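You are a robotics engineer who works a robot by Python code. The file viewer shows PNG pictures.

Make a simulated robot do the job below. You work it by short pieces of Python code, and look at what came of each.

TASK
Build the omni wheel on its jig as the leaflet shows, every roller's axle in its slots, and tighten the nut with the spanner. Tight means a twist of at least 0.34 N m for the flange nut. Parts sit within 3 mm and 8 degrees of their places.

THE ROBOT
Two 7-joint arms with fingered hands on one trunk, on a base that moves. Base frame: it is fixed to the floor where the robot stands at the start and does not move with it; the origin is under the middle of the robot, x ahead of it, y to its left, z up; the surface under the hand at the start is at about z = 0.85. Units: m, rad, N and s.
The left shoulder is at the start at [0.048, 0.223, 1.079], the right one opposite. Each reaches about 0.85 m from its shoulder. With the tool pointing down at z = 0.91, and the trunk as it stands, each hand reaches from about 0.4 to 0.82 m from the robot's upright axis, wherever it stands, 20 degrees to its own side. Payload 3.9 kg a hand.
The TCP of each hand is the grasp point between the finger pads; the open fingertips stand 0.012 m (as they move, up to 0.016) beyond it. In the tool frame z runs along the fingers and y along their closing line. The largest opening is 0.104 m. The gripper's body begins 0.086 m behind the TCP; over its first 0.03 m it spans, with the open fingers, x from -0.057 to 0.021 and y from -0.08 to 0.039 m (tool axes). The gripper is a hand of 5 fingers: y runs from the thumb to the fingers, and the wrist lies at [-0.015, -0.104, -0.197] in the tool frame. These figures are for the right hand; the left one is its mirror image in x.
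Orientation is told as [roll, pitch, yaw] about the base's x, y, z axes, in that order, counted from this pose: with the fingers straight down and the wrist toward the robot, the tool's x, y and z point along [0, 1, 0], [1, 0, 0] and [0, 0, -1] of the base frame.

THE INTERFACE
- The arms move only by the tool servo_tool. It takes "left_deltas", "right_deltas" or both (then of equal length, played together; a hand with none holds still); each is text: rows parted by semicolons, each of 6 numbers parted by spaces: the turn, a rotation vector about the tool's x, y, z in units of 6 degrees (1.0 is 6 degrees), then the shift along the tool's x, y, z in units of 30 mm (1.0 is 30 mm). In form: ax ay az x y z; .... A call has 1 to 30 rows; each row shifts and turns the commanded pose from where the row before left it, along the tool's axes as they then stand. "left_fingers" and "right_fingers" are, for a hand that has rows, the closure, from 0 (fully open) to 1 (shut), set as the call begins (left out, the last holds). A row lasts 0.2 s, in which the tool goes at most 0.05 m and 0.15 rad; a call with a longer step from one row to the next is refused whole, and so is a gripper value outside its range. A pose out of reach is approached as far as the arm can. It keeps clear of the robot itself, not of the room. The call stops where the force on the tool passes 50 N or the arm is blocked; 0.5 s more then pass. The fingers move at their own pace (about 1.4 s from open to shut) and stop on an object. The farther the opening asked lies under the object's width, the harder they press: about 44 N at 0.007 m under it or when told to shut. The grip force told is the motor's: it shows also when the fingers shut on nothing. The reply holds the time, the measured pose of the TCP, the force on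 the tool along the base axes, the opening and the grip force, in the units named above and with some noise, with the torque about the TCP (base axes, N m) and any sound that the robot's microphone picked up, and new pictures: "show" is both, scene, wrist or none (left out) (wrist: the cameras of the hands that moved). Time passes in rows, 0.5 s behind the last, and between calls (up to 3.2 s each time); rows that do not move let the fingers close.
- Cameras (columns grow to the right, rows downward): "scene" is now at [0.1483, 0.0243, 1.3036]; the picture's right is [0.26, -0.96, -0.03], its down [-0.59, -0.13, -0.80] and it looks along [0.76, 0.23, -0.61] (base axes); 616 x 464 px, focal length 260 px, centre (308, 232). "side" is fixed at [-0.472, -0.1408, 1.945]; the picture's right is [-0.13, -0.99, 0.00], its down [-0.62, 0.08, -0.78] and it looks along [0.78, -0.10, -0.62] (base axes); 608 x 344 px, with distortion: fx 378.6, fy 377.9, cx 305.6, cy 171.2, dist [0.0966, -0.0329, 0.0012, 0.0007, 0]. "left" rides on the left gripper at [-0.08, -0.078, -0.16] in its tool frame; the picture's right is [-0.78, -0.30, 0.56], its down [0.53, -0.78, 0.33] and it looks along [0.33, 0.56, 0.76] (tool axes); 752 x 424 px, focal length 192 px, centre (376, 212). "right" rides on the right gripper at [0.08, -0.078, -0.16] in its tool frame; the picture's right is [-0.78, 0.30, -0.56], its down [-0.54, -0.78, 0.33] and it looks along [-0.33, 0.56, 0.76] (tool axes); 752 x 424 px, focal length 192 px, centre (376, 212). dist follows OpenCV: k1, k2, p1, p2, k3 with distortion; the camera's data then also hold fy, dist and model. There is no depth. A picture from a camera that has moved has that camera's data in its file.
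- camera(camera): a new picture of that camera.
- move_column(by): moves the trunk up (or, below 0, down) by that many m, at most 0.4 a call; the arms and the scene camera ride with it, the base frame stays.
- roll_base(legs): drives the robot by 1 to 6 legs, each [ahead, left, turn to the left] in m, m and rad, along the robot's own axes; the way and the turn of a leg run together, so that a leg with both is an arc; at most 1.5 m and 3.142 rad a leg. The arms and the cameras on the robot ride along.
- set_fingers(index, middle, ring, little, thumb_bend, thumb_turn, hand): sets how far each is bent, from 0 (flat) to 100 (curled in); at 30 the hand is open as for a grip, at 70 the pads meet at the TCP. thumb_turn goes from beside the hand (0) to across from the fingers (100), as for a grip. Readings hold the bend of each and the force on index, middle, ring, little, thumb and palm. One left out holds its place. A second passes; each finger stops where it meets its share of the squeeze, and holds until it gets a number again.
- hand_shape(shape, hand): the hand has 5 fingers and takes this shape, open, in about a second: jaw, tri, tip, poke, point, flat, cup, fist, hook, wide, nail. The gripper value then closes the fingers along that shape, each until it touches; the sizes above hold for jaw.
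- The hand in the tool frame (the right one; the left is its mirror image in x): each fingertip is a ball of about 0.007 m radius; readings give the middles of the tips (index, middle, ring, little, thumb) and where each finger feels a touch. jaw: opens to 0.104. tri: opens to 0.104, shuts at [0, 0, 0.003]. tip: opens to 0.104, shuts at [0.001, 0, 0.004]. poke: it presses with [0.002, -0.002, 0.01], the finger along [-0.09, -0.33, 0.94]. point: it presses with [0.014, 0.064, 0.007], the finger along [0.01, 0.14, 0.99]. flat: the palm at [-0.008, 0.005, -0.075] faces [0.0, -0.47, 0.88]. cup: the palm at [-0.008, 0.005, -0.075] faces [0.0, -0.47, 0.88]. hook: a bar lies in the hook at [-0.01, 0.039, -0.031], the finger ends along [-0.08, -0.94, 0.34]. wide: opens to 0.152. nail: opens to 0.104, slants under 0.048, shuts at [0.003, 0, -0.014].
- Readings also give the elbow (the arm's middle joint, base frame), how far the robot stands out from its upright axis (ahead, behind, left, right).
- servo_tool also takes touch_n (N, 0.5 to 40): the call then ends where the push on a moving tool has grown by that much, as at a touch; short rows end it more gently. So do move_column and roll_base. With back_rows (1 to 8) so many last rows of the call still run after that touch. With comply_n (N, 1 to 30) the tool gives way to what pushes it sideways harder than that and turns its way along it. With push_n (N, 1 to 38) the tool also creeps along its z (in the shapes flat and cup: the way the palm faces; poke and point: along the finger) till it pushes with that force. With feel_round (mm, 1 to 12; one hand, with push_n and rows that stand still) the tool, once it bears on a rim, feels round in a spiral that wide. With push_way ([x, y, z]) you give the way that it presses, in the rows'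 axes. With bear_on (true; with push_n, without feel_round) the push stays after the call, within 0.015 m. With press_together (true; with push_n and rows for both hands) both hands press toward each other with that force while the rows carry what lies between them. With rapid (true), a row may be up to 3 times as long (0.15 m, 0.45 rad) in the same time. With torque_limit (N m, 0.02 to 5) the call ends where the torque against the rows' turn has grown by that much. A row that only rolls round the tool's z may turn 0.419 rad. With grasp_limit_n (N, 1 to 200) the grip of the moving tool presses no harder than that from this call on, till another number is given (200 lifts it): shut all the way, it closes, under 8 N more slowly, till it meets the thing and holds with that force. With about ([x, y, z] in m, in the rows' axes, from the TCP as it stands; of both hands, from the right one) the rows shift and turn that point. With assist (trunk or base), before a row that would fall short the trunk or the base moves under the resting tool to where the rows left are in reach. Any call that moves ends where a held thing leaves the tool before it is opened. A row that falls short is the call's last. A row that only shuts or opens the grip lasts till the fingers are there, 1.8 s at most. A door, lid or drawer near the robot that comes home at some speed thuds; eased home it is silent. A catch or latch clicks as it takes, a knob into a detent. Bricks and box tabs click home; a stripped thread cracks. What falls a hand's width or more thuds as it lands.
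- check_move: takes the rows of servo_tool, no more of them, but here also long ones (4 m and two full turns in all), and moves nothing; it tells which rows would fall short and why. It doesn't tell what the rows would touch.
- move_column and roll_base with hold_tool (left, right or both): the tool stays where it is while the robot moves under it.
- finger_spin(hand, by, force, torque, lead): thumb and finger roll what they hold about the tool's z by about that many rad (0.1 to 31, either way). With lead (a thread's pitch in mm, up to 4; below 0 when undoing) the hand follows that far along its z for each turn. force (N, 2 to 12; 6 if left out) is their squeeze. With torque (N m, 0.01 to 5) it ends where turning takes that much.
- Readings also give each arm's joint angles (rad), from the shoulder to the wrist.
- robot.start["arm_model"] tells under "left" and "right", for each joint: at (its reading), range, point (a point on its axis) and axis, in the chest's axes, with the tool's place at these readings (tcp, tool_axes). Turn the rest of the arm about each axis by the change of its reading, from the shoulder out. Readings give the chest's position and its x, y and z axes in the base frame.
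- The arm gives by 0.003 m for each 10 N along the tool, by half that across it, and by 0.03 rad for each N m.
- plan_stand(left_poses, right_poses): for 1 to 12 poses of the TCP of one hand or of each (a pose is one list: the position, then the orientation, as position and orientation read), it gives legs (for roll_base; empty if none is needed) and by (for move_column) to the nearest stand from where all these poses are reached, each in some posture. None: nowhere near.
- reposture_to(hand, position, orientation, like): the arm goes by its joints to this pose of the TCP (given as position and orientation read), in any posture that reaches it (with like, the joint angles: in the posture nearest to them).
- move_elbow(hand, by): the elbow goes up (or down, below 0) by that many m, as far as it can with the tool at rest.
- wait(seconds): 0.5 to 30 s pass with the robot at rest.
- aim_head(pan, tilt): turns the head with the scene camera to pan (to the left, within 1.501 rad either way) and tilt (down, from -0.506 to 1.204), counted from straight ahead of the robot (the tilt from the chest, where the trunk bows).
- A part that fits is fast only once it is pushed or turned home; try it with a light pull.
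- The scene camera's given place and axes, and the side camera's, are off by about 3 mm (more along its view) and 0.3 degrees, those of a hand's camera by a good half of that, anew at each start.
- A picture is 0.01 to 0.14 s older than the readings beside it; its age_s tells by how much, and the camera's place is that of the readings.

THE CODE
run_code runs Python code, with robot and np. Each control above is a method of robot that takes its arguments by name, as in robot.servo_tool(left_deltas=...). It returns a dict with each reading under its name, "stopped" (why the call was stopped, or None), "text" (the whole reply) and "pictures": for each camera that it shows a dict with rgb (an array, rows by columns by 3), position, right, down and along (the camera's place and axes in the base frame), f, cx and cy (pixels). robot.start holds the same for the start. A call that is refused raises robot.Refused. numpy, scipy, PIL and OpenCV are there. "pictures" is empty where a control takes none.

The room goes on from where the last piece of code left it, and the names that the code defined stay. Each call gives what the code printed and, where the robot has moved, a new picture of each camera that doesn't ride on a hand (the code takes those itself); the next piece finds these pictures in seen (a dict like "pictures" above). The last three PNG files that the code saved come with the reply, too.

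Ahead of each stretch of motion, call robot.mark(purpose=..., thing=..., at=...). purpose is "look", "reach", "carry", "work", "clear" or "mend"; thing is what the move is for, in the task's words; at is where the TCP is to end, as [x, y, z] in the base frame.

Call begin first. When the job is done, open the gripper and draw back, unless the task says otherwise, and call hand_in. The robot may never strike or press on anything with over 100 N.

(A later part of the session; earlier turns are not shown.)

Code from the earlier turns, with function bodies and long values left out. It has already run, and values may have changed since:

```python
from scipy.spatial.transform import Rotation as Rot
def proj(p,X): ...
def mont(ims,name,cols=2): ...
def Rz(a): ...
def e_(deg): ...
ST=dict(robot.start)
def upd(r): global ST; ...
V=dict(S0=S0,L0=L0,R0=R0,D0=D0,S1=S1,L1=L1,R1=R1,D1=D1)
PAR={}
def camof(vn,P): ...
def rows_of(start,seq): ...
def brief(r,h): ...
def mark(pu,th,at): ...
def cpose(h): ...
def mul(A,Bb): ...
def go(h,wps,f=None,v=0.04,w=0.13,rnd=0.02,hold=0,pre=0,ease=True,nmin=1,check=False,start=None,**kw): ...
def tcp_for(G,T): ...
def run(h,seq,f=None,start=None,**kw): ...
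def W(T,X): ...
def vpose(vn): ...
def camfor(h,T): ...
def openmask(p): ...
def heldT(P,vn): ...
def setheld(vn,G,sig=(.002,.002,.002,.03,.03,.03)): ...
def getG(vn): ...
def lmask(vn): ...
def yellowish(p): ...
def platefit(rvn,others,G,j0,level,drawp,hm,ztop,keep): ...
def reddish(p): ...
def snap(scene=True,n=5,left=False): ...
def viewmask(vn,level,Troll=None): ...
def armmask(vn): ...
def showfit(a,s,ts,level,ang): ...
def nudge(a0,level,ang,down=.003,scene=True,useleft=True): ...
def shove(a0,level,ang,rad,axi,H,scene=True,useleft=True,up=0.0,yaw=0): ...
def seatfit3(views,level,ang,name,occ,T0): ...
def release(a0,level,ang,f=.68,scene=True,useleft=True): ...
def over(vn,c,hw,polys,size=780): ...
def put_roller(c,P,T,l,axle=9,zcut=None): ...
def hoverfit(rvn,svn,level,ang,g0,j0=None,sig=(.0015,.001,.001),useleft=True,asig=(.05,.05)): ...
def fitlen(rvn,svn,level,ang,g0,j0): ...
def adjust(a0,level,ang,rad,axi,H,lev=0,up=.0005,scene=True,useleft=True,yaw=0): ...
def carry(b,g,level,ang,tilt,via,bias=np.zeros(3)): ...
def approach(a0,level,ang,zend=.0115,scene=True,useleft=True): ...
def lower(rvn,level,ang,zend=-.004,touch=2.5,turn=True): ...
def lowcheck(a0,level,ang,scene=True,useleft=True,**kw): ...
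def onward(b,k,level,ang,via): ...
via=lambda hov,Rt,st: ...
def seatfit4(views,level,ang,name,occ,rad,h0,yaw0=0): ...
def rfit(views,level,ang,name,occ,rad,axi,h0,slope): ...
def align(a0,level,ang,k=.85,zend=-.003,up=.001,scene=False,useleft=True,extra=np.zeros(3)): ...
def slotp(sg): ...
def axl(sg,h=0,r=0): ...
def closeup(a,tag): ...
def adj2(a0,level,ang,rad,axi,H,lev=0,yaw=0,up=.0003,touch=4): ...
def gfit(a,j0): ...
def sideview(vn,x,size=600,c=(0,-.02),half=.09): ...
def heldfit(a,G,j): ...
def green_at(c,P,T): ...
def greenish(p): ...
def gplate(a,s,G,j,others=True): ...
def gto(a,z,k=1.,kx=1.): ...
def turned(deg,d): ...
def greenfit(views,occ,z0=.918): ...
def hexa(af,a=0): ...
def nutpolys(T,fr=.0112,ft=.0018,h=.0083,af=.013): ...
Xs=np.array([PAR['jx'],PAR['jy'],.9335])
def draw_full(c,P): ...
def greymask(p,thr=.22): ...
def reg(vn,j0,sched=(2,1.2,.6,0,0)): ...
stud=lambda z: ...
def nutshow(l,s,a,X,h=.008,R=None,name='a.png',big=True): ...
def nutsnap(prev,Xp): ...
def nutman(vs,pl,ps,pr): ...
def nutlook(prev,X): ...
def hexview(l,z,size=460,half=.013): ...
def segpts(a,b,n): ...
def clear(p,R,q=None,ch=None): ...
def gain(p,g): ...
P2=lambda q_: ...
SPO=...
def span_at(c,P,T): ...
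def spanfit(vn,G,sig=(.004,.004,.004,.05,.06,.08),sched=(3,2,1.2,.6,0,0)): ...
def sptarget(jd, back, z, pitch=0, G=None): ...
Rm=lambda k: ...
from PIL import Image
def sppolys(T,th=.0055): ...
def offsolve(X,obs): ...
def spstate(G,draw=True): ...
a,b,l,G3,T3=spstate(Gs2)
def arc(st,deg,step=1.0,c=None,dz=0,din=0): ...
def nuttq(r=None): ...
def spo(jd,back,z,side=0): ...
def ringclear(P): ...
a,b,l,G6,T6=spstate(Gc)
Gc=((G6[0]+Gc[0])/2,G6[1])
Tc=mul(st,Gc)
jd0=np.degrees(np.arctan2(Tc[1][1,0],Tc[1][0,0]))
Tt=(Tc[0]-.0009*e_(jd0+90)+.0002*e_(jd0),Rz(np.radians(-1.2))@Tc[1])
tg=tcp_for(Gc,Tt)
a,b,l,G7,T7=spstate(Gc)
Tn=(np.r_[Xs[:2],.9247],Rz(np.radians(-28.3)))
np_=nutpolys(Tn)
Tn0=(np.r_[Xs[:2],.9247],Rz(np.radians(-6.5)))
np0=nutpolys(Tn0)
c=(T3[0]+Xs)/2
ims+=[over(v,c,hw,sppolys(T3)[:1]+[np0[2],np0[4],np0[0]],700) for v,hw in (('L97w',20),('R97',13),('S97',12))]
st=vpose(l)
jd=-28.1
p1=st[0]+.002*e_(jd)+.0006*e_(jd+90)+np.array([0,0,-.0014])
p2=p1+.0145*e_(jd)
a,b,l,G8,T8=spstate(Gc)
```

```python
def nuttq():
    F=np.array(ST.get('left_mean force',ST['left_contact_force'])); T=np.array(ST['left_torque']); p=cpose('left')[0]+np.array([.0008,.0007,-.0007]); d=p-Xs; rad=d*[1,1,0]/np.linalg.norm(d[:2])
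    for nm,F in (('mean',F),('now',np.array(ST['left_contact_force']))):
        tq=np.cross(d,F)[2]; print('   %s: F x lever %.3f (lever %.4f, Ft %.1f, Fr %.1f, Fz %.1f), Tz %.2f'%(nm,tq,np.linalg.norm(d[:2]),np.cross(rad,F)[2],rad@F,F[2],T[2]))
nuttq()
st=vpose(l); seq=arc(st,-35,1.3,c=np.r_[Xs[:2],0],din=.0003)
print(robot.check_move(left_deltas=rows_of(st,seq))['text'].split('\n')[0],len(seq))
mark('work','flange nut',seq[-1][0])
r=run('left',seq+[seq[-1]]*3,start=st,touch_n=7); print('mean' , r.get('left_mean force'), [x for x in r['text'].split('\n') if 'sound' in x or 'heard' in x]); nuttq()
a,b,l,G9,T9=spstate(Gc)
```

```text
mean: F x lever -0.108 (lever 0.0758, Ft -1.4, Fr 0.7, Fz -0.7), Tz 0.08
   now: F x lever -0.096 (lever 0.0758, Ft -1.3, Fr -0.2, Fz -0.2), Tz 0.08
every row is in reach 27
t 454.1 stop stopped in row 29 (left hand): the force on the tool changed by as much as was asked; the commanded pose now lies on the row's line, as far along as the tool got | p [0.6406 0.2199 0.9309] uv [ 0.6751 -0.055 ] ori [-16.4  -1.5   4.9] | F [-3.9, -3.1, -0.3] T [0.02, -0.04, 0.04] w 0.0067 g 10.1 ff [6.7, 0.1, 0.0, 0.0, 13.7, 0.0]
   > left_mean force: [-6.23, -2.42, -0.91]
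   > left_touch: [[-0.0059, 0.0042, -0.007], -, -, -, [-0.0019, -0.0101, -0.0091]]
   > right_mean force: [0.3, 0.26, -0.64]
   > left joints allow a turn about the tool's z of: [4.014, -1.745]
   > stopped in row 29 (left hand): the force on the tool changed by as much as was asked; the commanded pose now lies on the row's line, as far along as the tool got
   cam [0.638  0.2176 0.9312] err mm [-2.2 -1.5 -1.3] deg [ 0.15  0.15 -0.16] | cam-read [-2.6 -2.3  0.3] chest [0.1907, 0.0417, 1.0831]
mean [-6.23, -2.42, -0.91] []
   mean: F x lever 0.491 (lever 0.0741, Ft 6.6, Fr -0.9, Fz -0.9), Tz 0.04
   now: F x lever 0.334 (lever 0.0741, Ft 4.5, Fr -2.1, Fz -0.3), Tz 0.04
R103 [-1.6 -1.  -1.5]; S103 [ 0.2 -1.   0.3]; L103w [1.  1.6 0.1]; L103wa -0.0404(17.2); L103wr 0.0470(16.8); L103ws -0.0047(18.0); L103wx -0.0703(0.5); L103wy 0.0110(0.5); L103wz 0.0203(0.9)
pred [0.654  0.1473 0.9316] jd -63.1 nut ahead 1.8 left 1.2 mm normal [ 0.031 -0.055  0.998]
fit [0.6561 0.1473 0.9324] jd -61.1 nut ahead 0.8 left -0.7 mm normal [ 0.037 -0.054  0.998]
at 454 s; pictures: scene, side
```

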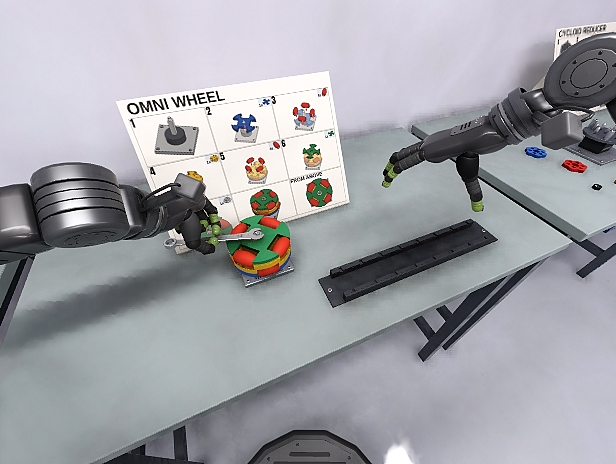

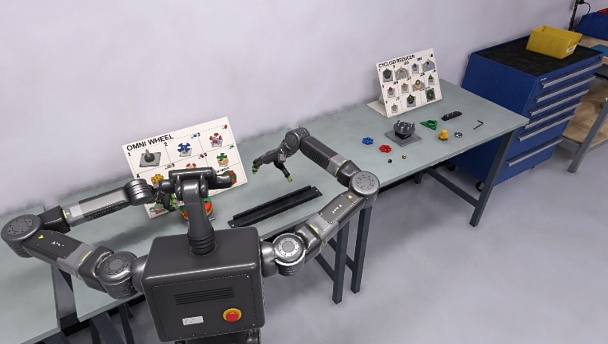

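View /workdir/runs/start0/m.png

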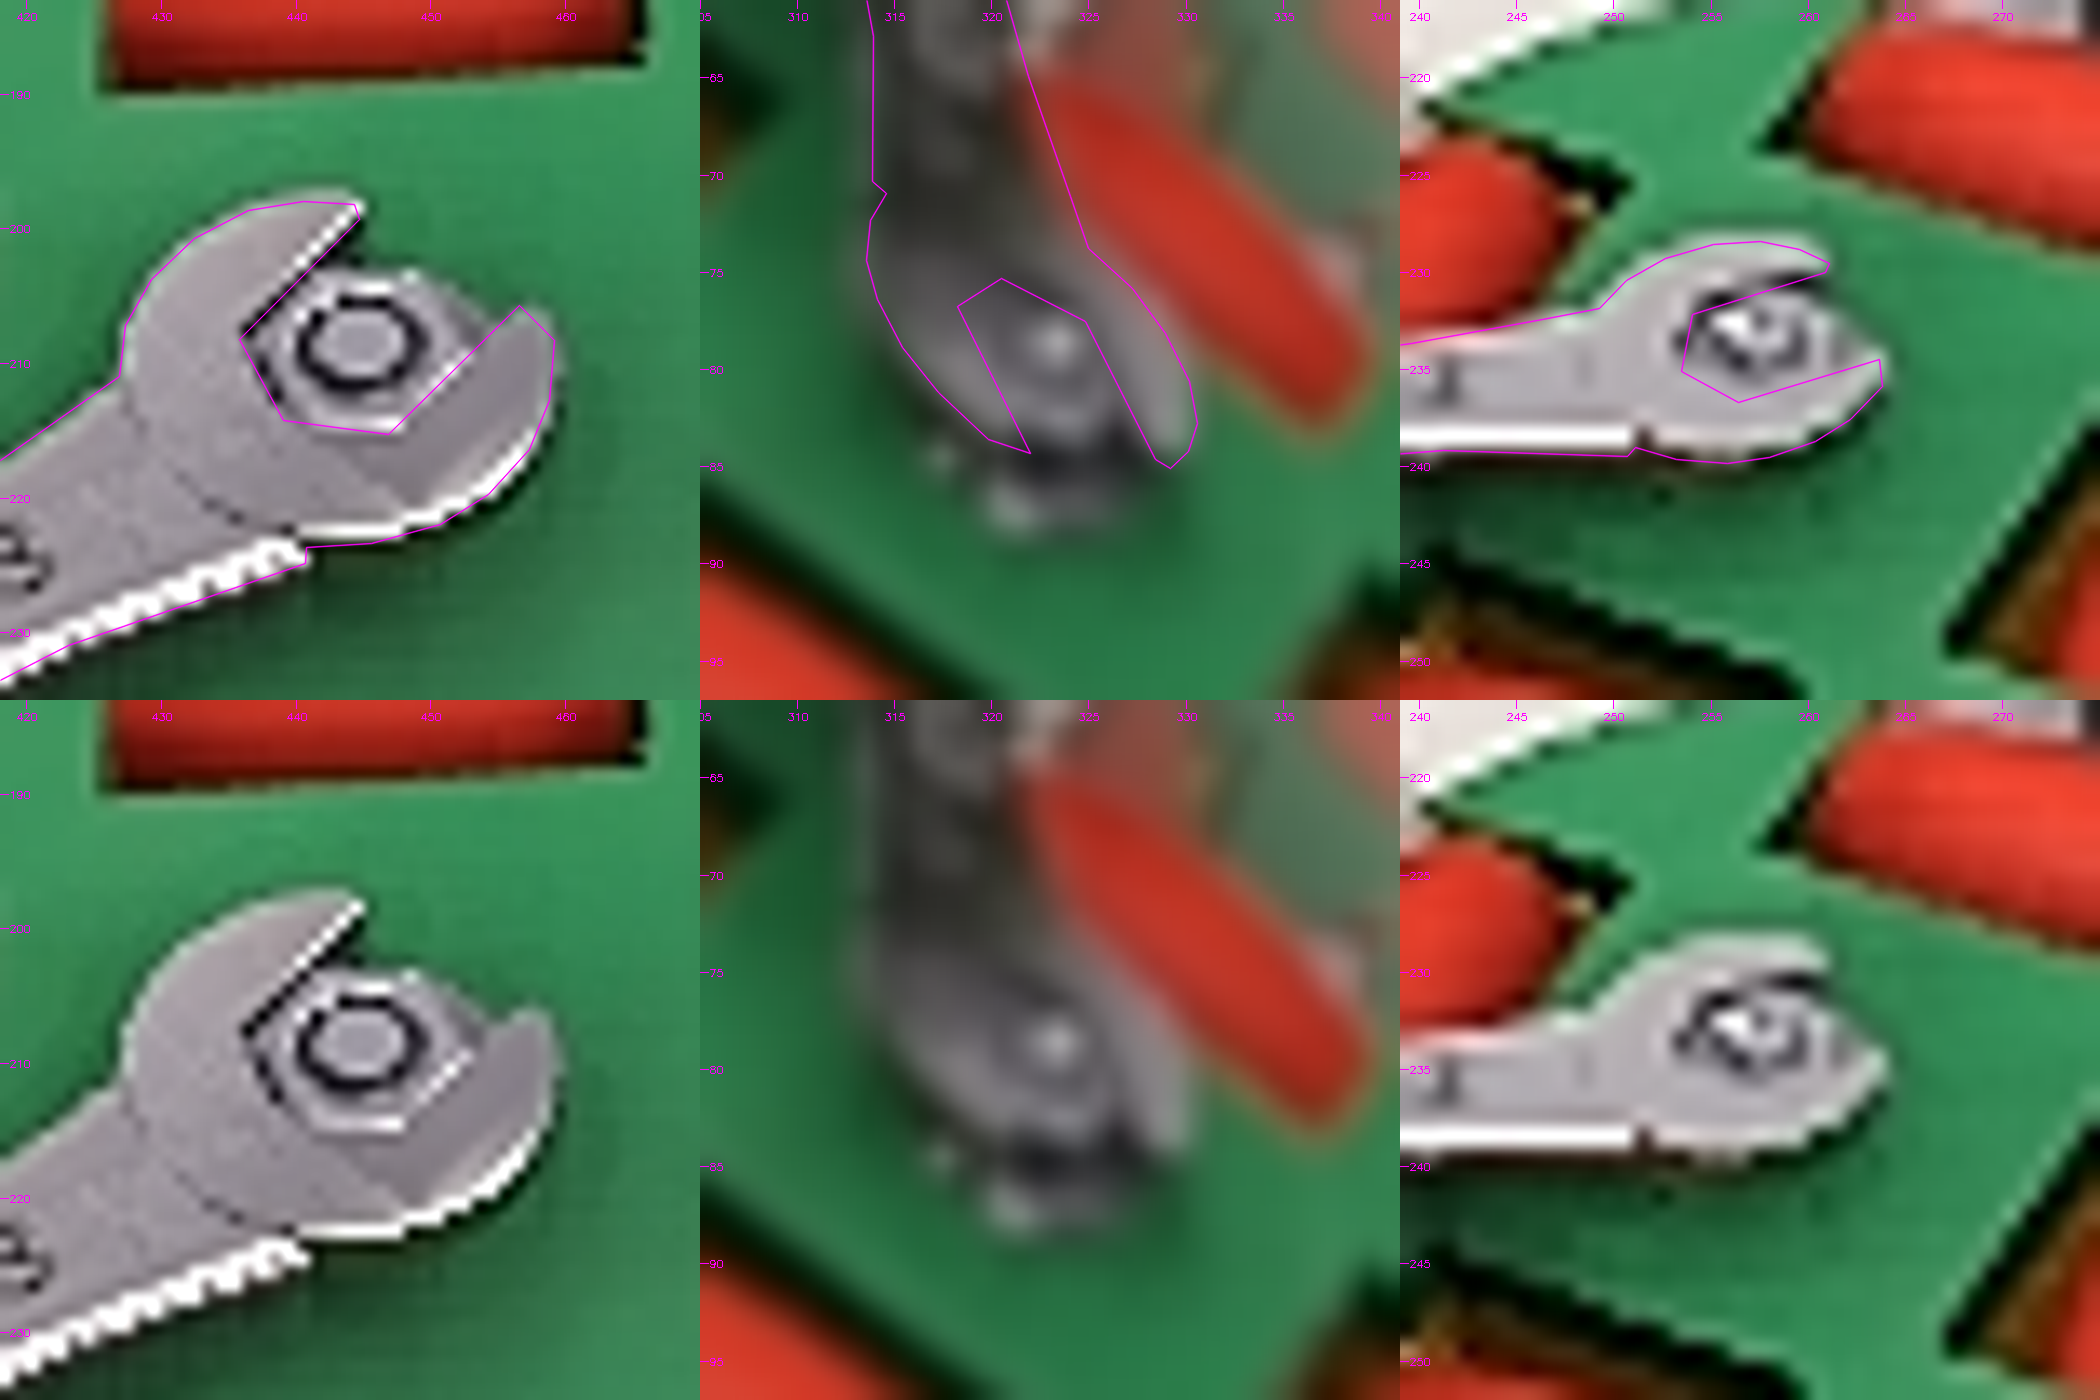

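```python
r=upd(robot.wait(seconds=1.0)); brief(r,'left'); print(r['text'][:700]); nuttq()
```

```text
t 455.1 stop None | p [0.6406 0.2199 0.9308] uv [ 0.6751 -0.055 ] ori [-16.4  -1.5   4.9] | F [-3.4, -2.5, -0.6] T [-0.01, -0.06, 0.05] w 0.0067 g 10.4 ff [6.7, 0.0, 0.0, 0.0, 13.8, 0.0]
   > left_mean force: [-4.16, -2.0, -0.41]
   > left_touch: [[-0.0065, 0.0035, -0.0071], -, -, -, [-0.0022, -0.0096, -0.0086]]
   > right_mean force: [0.13, 0.15, 0.06]
time: 455.1
left_position: [0.6406, 0.2199, 0.9308]
left_orientation: [-0.286, -0.026, 0.085]
left_contact_force: [-3.4, -2.5, -0.6]
left_mean force: [-4.16, -2.0, -0.41]
left_torque: [-0.01, -0.06, 0.05]
left_gripper_width: 0.0067
left_gripper_force: 10.4
left_shape: nail
left_bend: [75.0, 100.0, 100.0, 100.0, 50.0, 100.0]
left_finger forces: [6.7, 0.0, 0.0, 0.0, 13.8, 0.0]
left_fingertips: [[-0.0038, 0.0087, -0.0135], [0.0078, -0.0016, -0.0576], [0.0249, -0.0036, -0.0656], [0.0375, -0.0041, -0.0706], [-0.0044, -0.0138, -0.0138]]
left_touch: [[-0.0065, 0.0035, -0.0071], -, -, -, [-0.0022, -0.0096, -0.0086]]
left_joint angles: [1.817, 1.091, -1.569, 2.276, 1.08, -1.185, 1.457]
left_elbow: [0
   mean: F x lever 0.334 (lever 0.0741, Ft 4.5, Fr -1.0, Fz -0.4), Tz 0.05
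   now: F x lever 0.288 (lever 0.0741, Ft 3.9, Fr -1.6, Fz -0.6), Tz 0.05
at 455 s; pictures: scene, side
```

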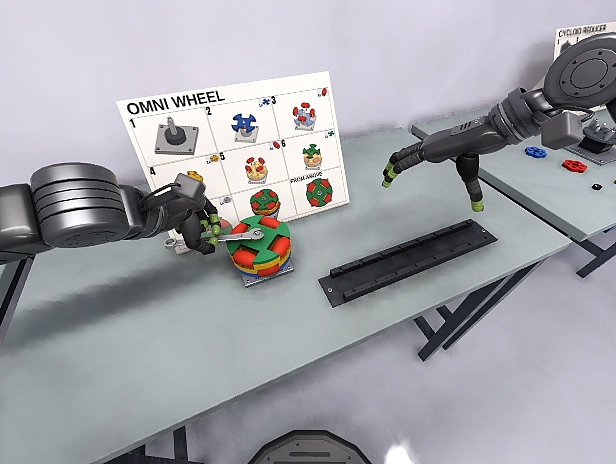

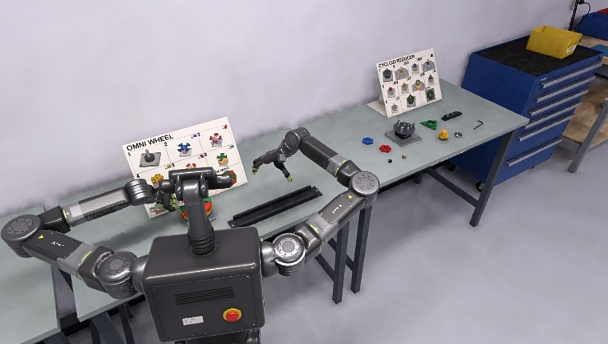

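```python
st=vpose(l); seq=arc(st,-7,.7,c=np.r_[Xs[:2],0],din=.0003,dz=.0004)
mark('work','flange nut',seq[-1][0])
r=run('left',seq+[seq[-1]]*6,start=st,touch_n=4); print([x for x in r['text'].split('\n') if 'sound' in x or 'heard' in x or 'crack' in x]); nuttq()
a,b,l,G10,T10=spstate(G9)
```

```text
t 458.4 stop None | p [0.6481 0.2211 0.9301] uv [ 0.6824 -0.0569] ori [-16.5  -1.4  -2.2] | F [-7.1, -1.9, 0.6] T [0.03, -0.05, 0.07] w 0.0066 g 9.9 ff [6.9, 0.0, 0.0, 0.1, 16.4, 0.0]
   > left_mean force: [-6.97, -1.96, 0.29]
   > left_touch: [[-0.0062, 0.0048, -0.007], -, -, -, [-0.0019, -0.0104, -0.0078]]
   > right_mean force: [-0.03, -0.06, -0.13]
   > left joints allow a turn about the tool's z of: [3.84, -2.618]
   cam [0.6463 0.2195 0.9311] err mm [-1.7 -1.  -0.6] deg [ 0.06  0.09 -0.15] | cam-read [-1.8 -1.6  1. ] chest [0.1889, 0.0425, 1.0836]
[]
   mean: F x lever 0.533 (lever 0.0745, Ft 7.2, Fr -1.1, Fz 0.3), Tz 0.07
   now: F x lever 0.542 (lever 0.0745, Ft 7.3, Fr -1.0, Fz 0.6), Tz 0.07
R104 [-1.6 -1.9 -0.7]; S104 [ 0.  -1.1  0.7]; L104w [ 0.6  1.  -0.4]; L104wa -0.0680(16.3); L104wr 0.0446(17.8); L104ws -0.0011(18.3); L104wx -0.0702(0.6); L104wy 0.0124(0.5); L104wz 0.0198(0.9)
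pred [0.655  0.1469 0.9316] jd -68.3 nut ahead 1.0 left 0.6 mm normal [ 0.032 -0.059  0.998]
fit [0.6565 0.1471 0.932 ] jd -66.8 nut ahead 0.6 left -0.8 mm normal [ 0.039 -0.062  0.997]
at 458 s; pictures: scene, side
```

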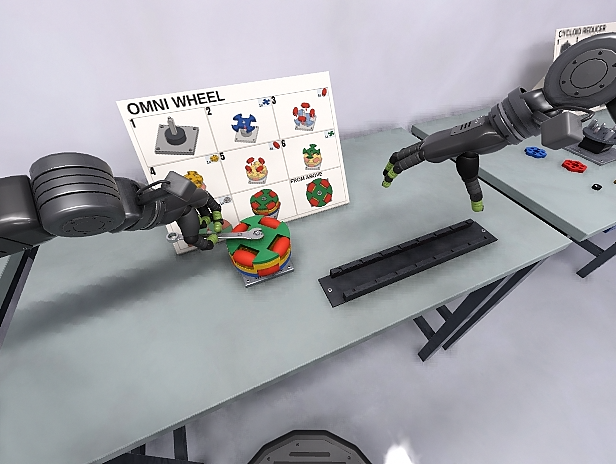

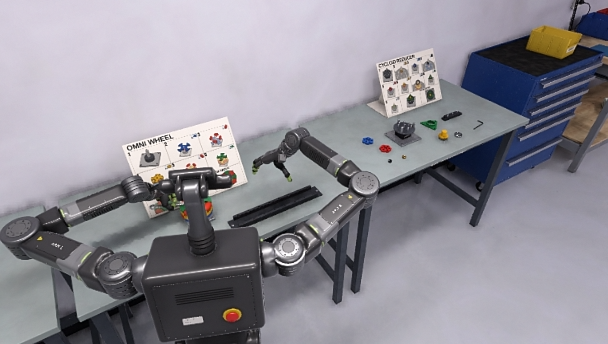

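View /workdir/runs/start0/m.png

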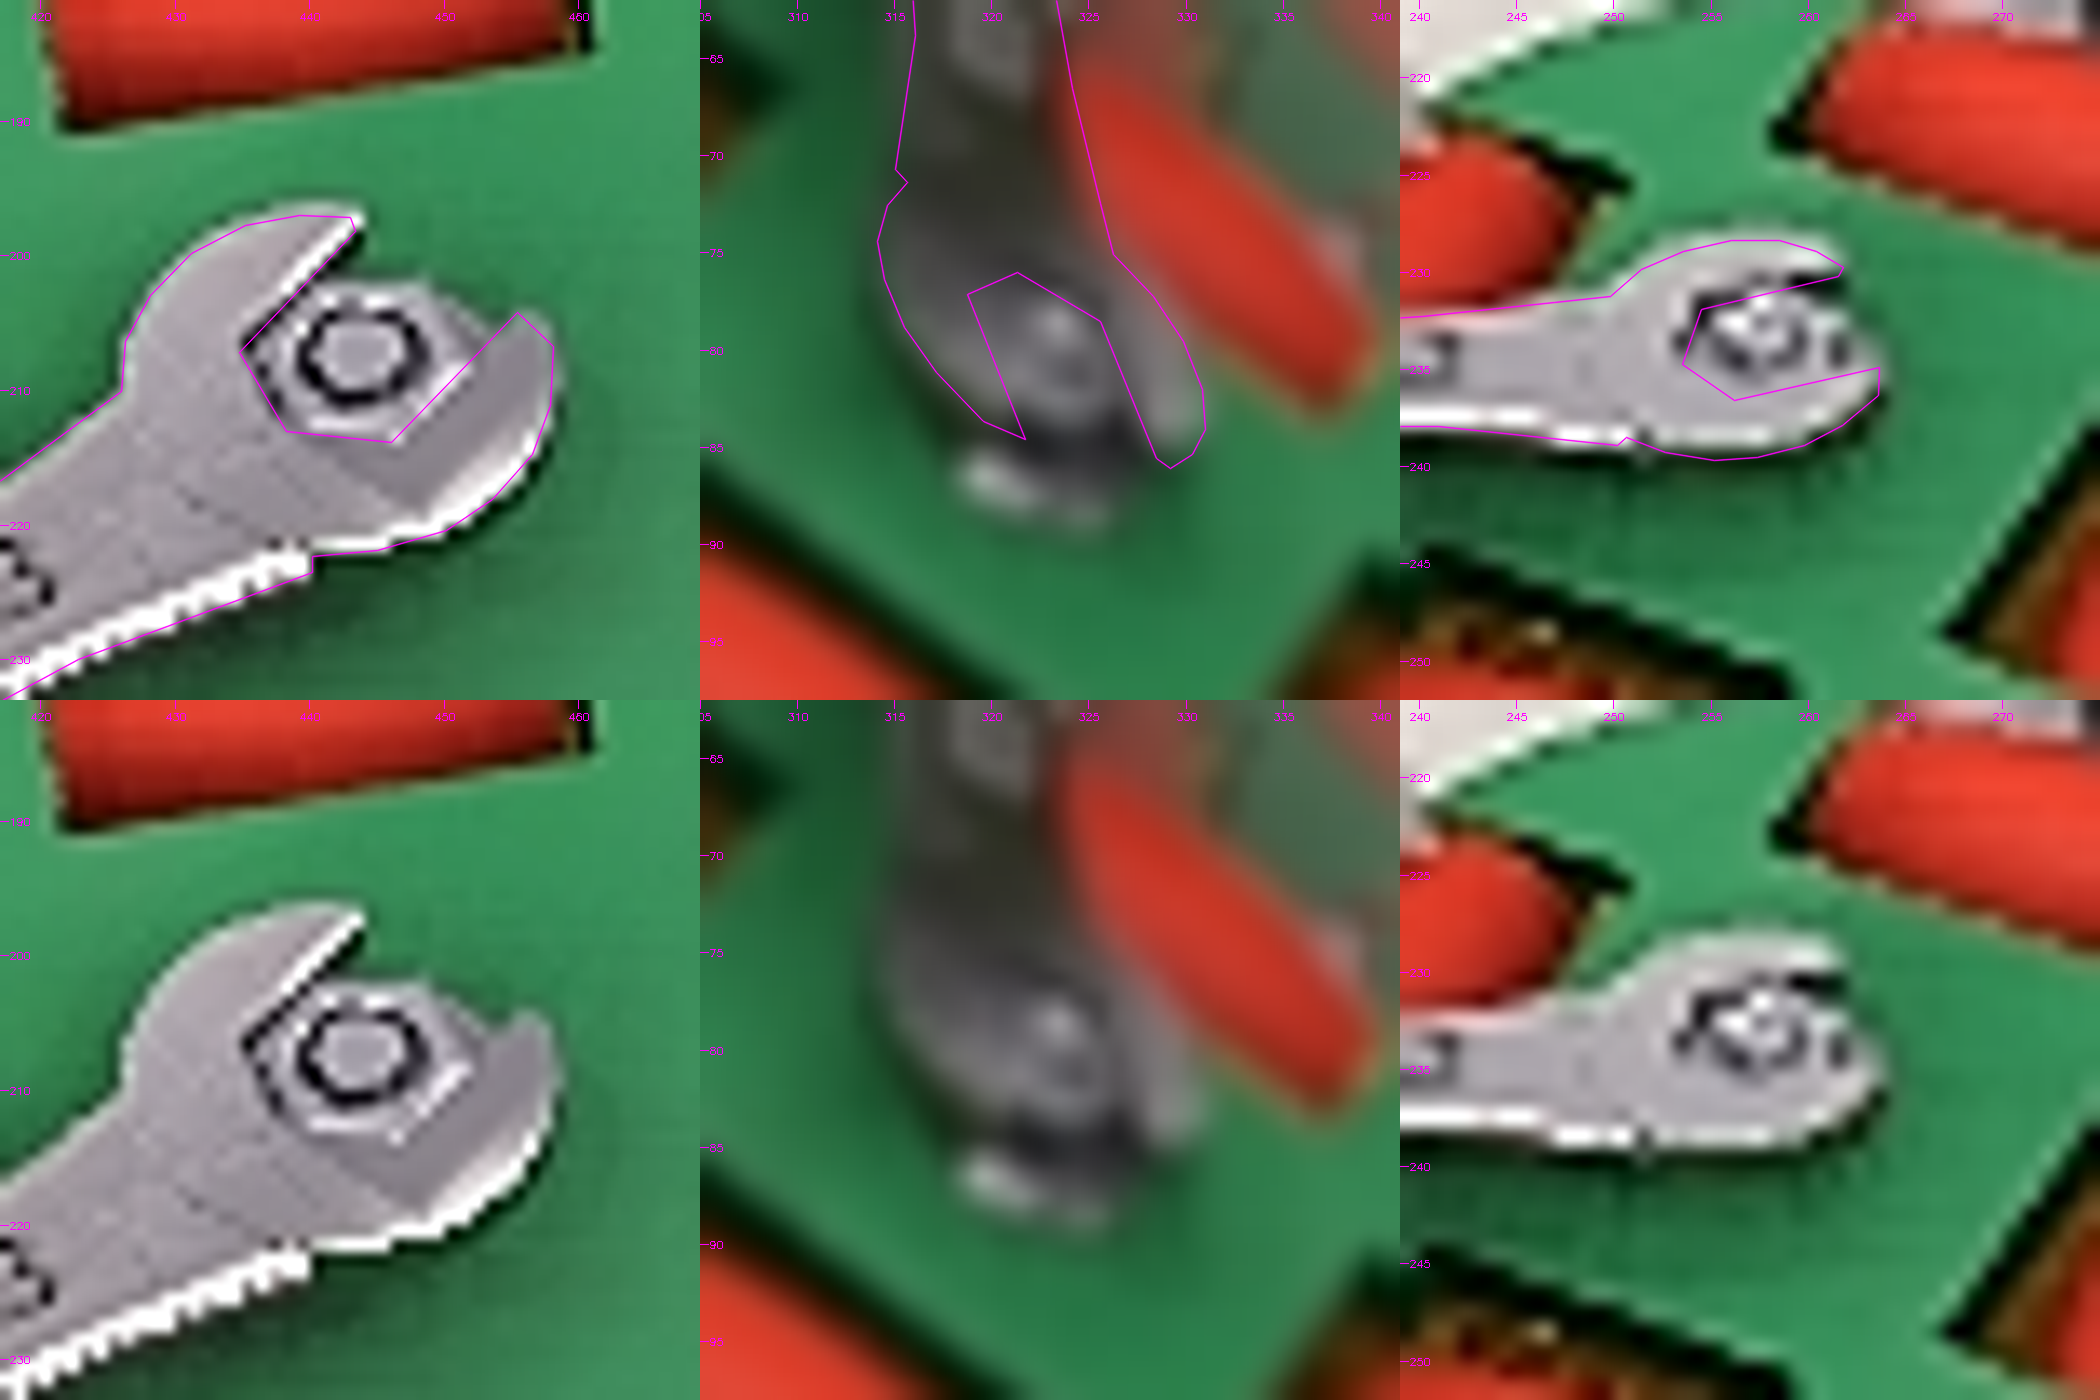

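```python
st=vpose(l); s1=arc(st,3.2,1.1); P=s1[-1]; jd=-65.3
s1=[(p-k*.0003*e_(jd),R) for k,(p,R) in enumerate(s1)]; P=s1[-1]
seq=s1+[(P[0]-bk*e_(jd)+np.array([0,0,dz]),P[1]) for bk,dz in ((.0025,.0004),(.0065,.001),(.0115,.002),(.017,.004),(.023,.008),(.028,.013),(.031,.016))]
mark('clear','flange nut',seq[-1][0])
r=run('left',seq+[seq[-1]],start=st)
a,b,l,G11,T11=spstate(G9)
Image.fromarray(np.asarray(V[l]['rgb'],np.uint8)[100:330,300:600]).resize((1200,920),Image.BICUBIC).save('l.png')
mont([hexview(l,.933,700),np.array(Image.open('m.png'))[:700]],'m.png',1)
```

```text
t 460.9 stop None | p [0.6314 0.2476 0.9469] uv [ 0.6777 -0.0259] ori [-16.5  -1.4   1.1] | F [-0.5, -0.6, -0.6] T [-0.01, 0.01, 0.03] w 0.0013 g 10.0 ff [7.3, 0.1, 0.0, 0.0, 7.0, 0.1]
   > left_touch: [[-0.0018, 0.0021, -0.011], -, -, -, [-0.0018, -0.0022, -0.0122]]
   > left joints allow a turn about the tool's z of: [3.84, -1.92]
   cam [0.6292 0.2472 0.9477] err mm [-0.4 -1.4  1. ] deg [0.   0.02 0.31] | cam-read [-2.2 -0.4  0.8] chest [0.1905, 0.0442, 1.0822]
R105 [-2.1 -1.3 -1.7]; S105 [ 0.5 -0.9  0. ]; L105w [ 1.2  1.2 -0.5]; L105wa -0.0573(40.1); L105wr 0.0471(19.7); L105ws -0.0061(19.8); L105wx -0.0706(1.4); L105wy 0.0090(1.2); L105wz 0.0205(1.0)
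pred [0.6429 0.1754 0.9481] jd -64.8 nut ahead 31.9 left -0.7 mm normal [ 0.036 -0.057  0.998]
fit [0.641  0.175  0.9479] jd -63.9 nut ahead 32.4 left 0.8 mm normal [ 0.042 -0.055  0.998]
at 461 s; pictures: scene, side, l.png
```

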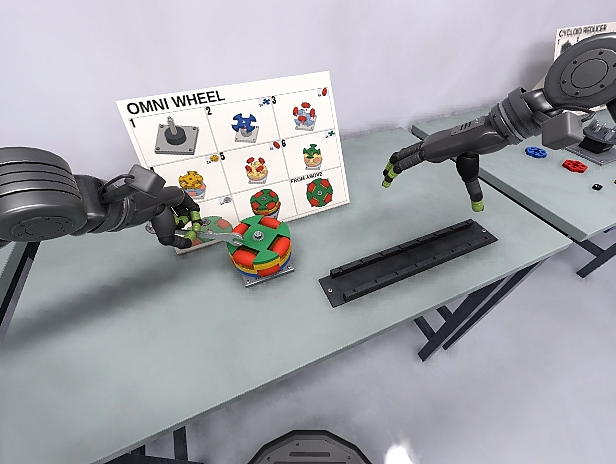

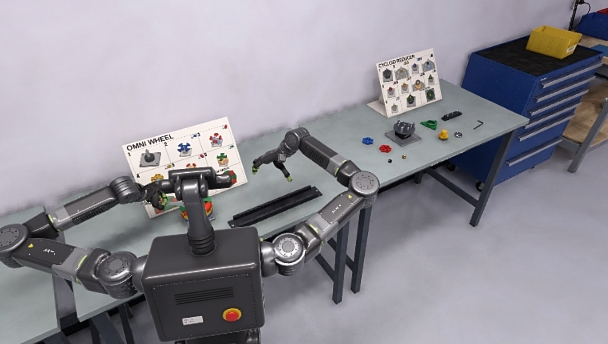

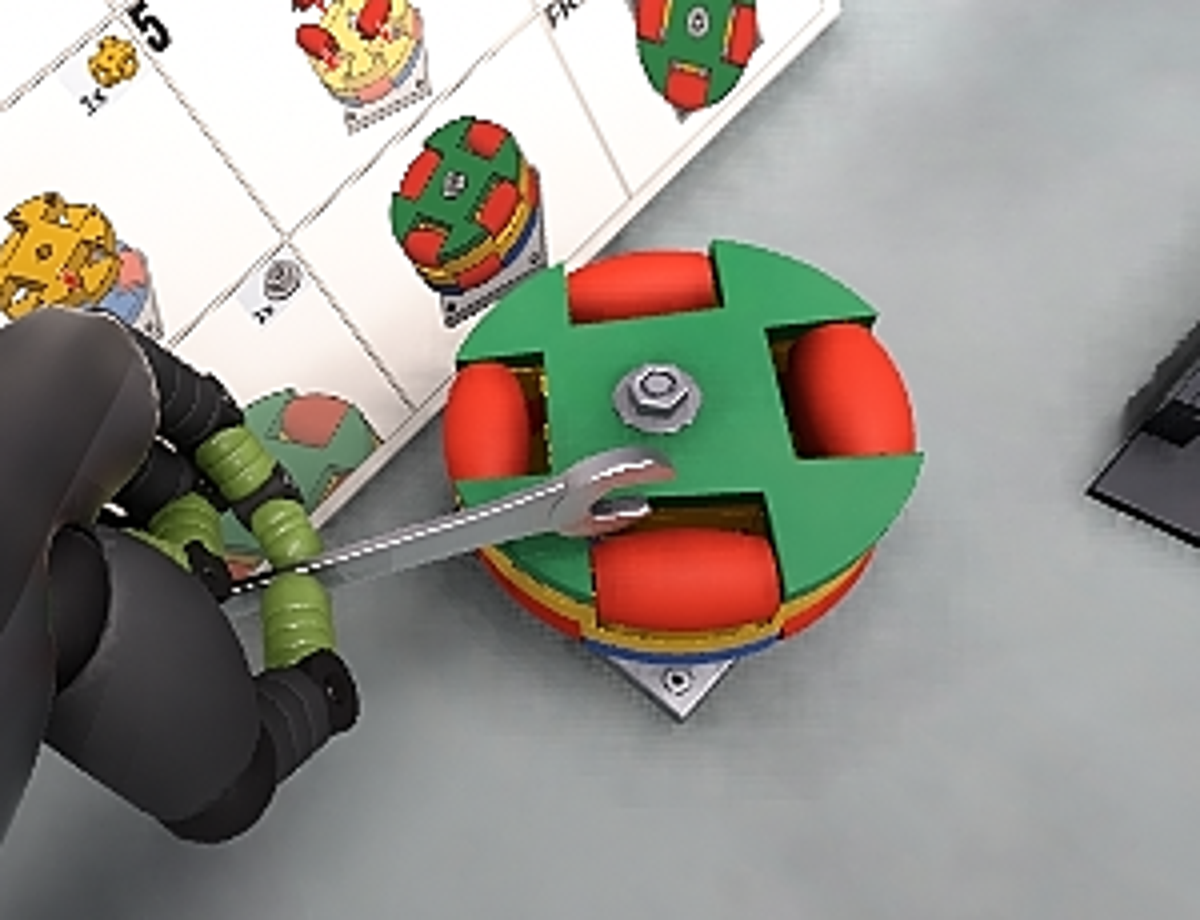

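View /workdir/runs/start0/m.png

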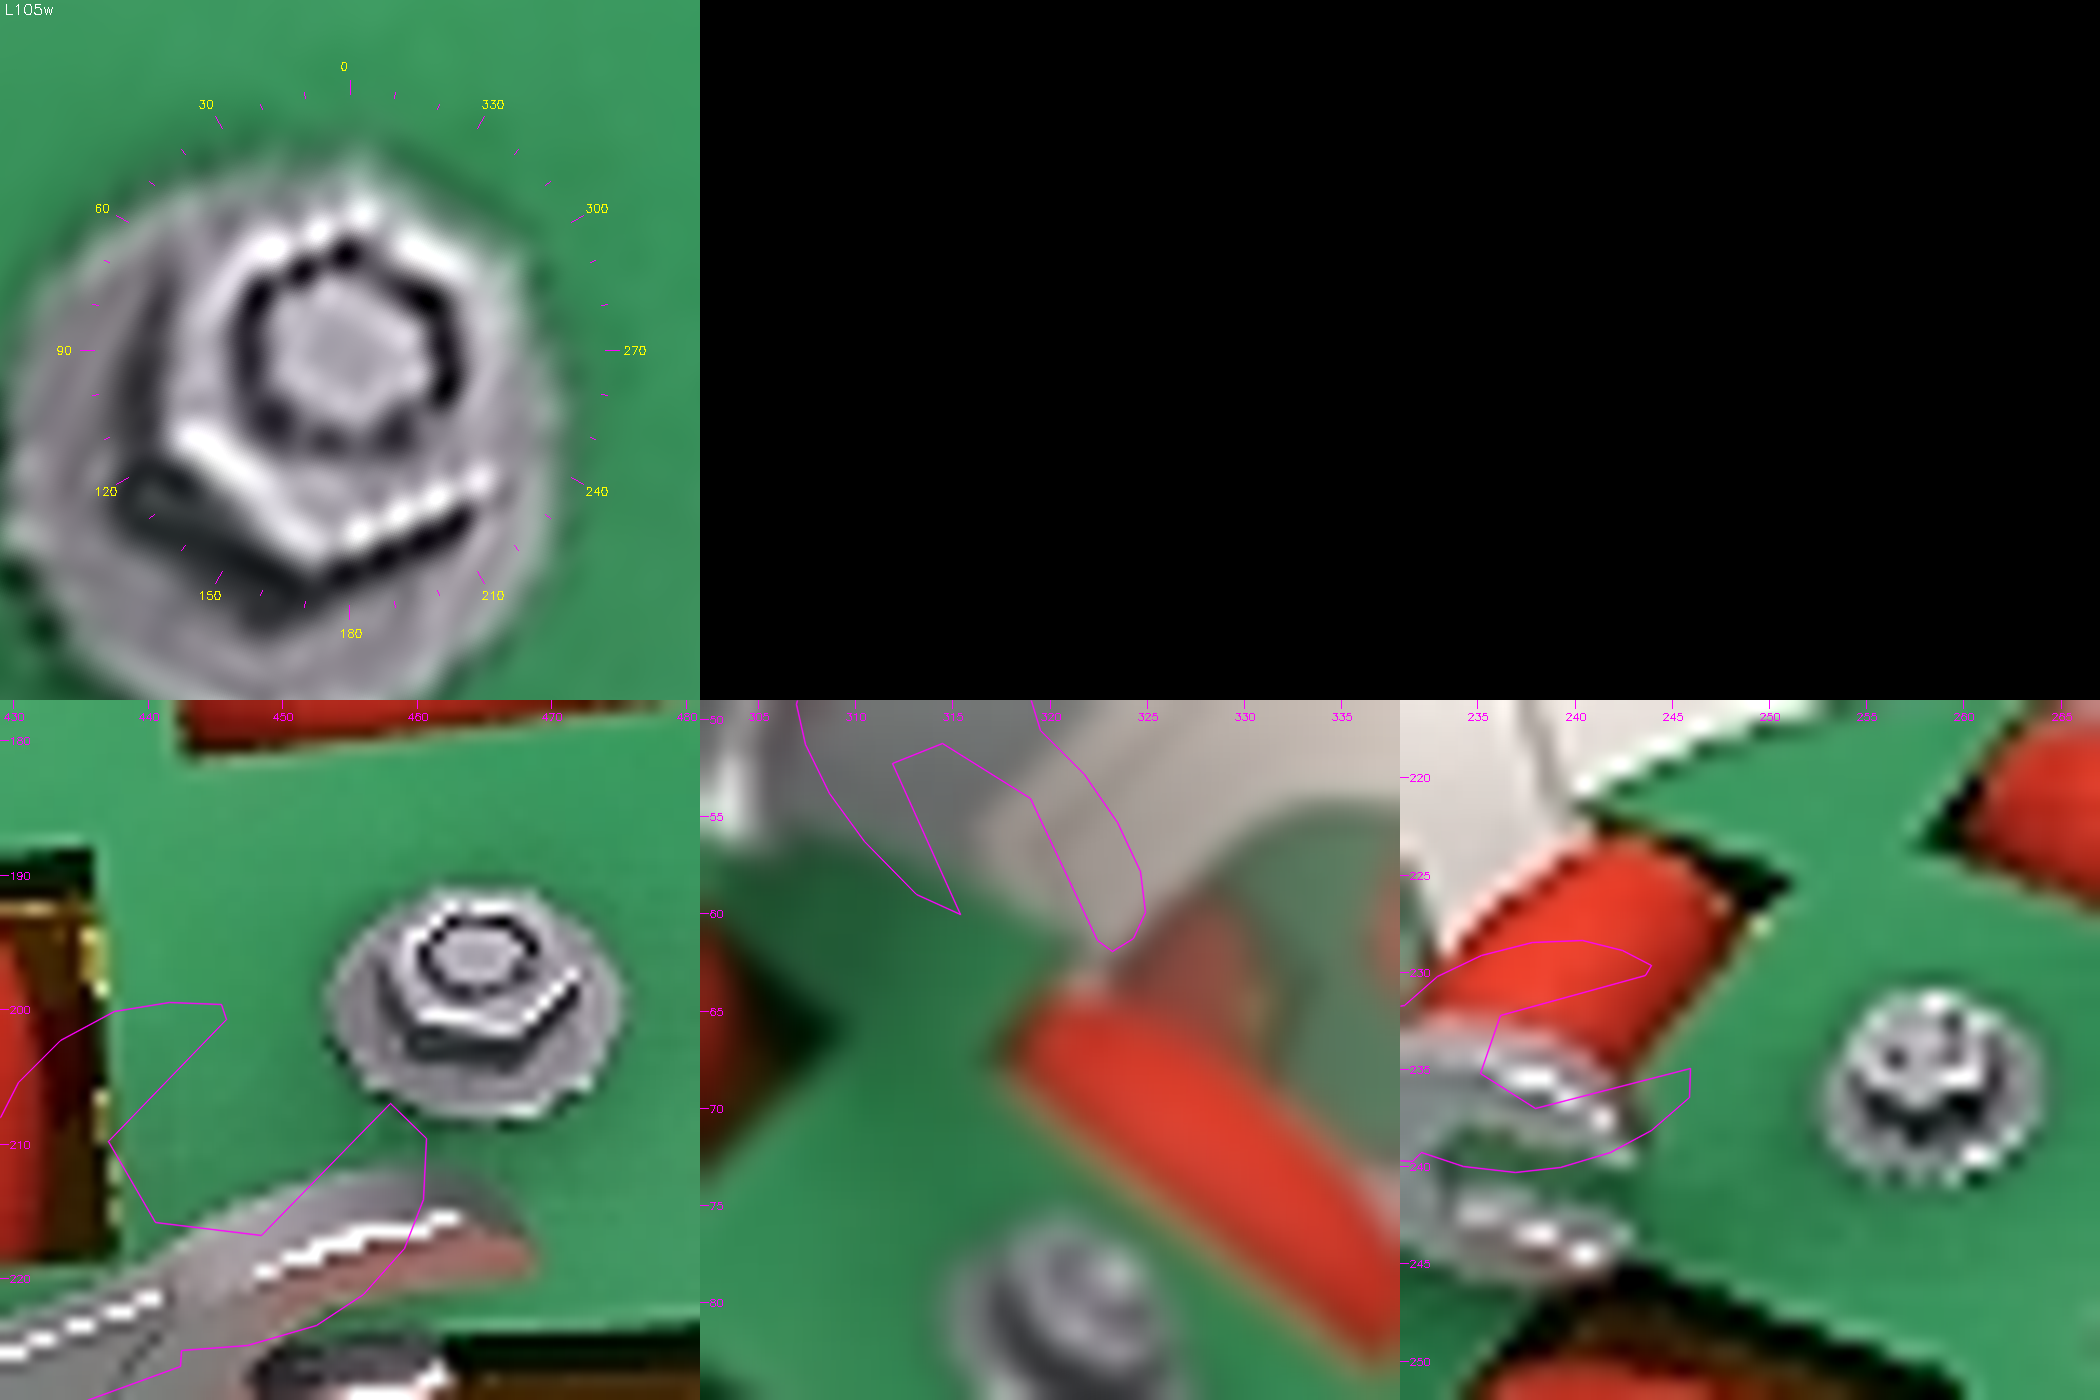

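View /workdir/runs/start0/l.png

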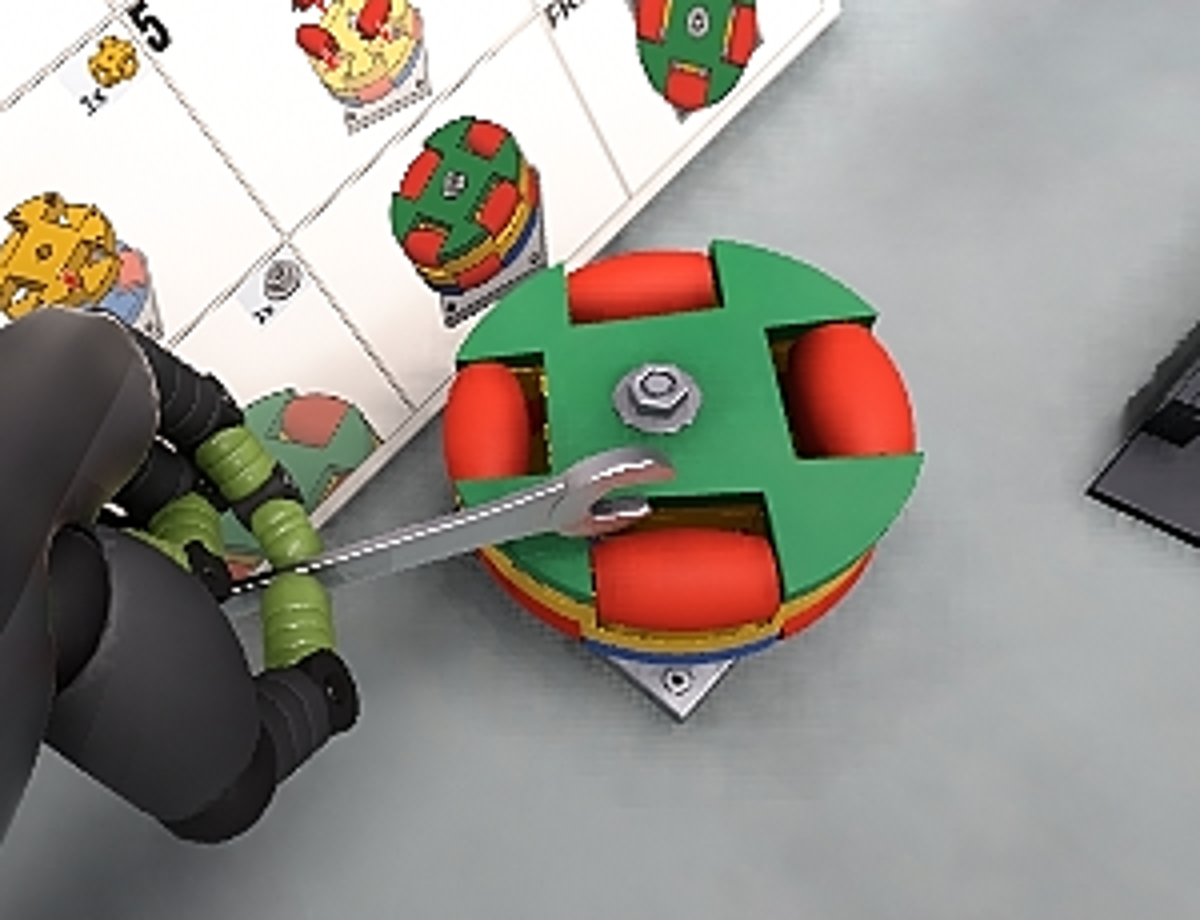

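```python
print(ST['left_fingertips'],ST['left_touch'],ST['left_bend'])
P=vpose(l)
# full outline incl. ring for display
hd=np.array([np.cos(np.radians(165)),np.sin(np.radians(165))])
RING=np.array([.152*hd+.0105*np.array([np.cos(t),np.sin(t)]) for t in np.linspace(0,2*np.pi,17)])
def rolled(G,ang):
    ax=np.r_[-hd,0]; c=np.r_[.073*hd,-.0028]; R=Rot.from_rotvec(ax*np.radians(ang)).as_matrix()
    return mul(G,(c-R@c,R))
def fullpolys(T,col=(255,0,255),col2=(0,255,255)):
    return [(W(T,np.c_[SPO,np.zeros(len(SPO))]),col),(W(T,np.c_[RING,np.zeros(len(RING))]),col),(W(T,np.c_[SPO,np.full(len(SPO),-.0055)]),col2)]
c=P[0]+np.array([0,-.02,0])
ims=[over(v,c,hw,[],700) for v,hw in ((l,70),(a,45),(b,55))]
mont(ims,'m.png',3)
for v in (l,a,b): print(proj(camof(v,PAR),c))
```

```text
[[-0.0041, 0.0055, -0.0129], [0.0078, -0.0016, -0.0576], [0.0249, -0.0036, -0.0656], [0.0375, -0.0041, -0.0706], [-0.0015, -0.0083, -0.0178]] [[-0.0018, 0.0021, -0.011], None, None, None, [-0.0018, -0.0022, -0.0122]] [75.0, 100.0, 100.0, 100.0, 100.0, 100.0]
[398.34112179 241.20244402]
[310.44772735  31.97085688]
[208.00968746 238.32247242]
at 461 s; pictures: none, as the robot has not moved
```

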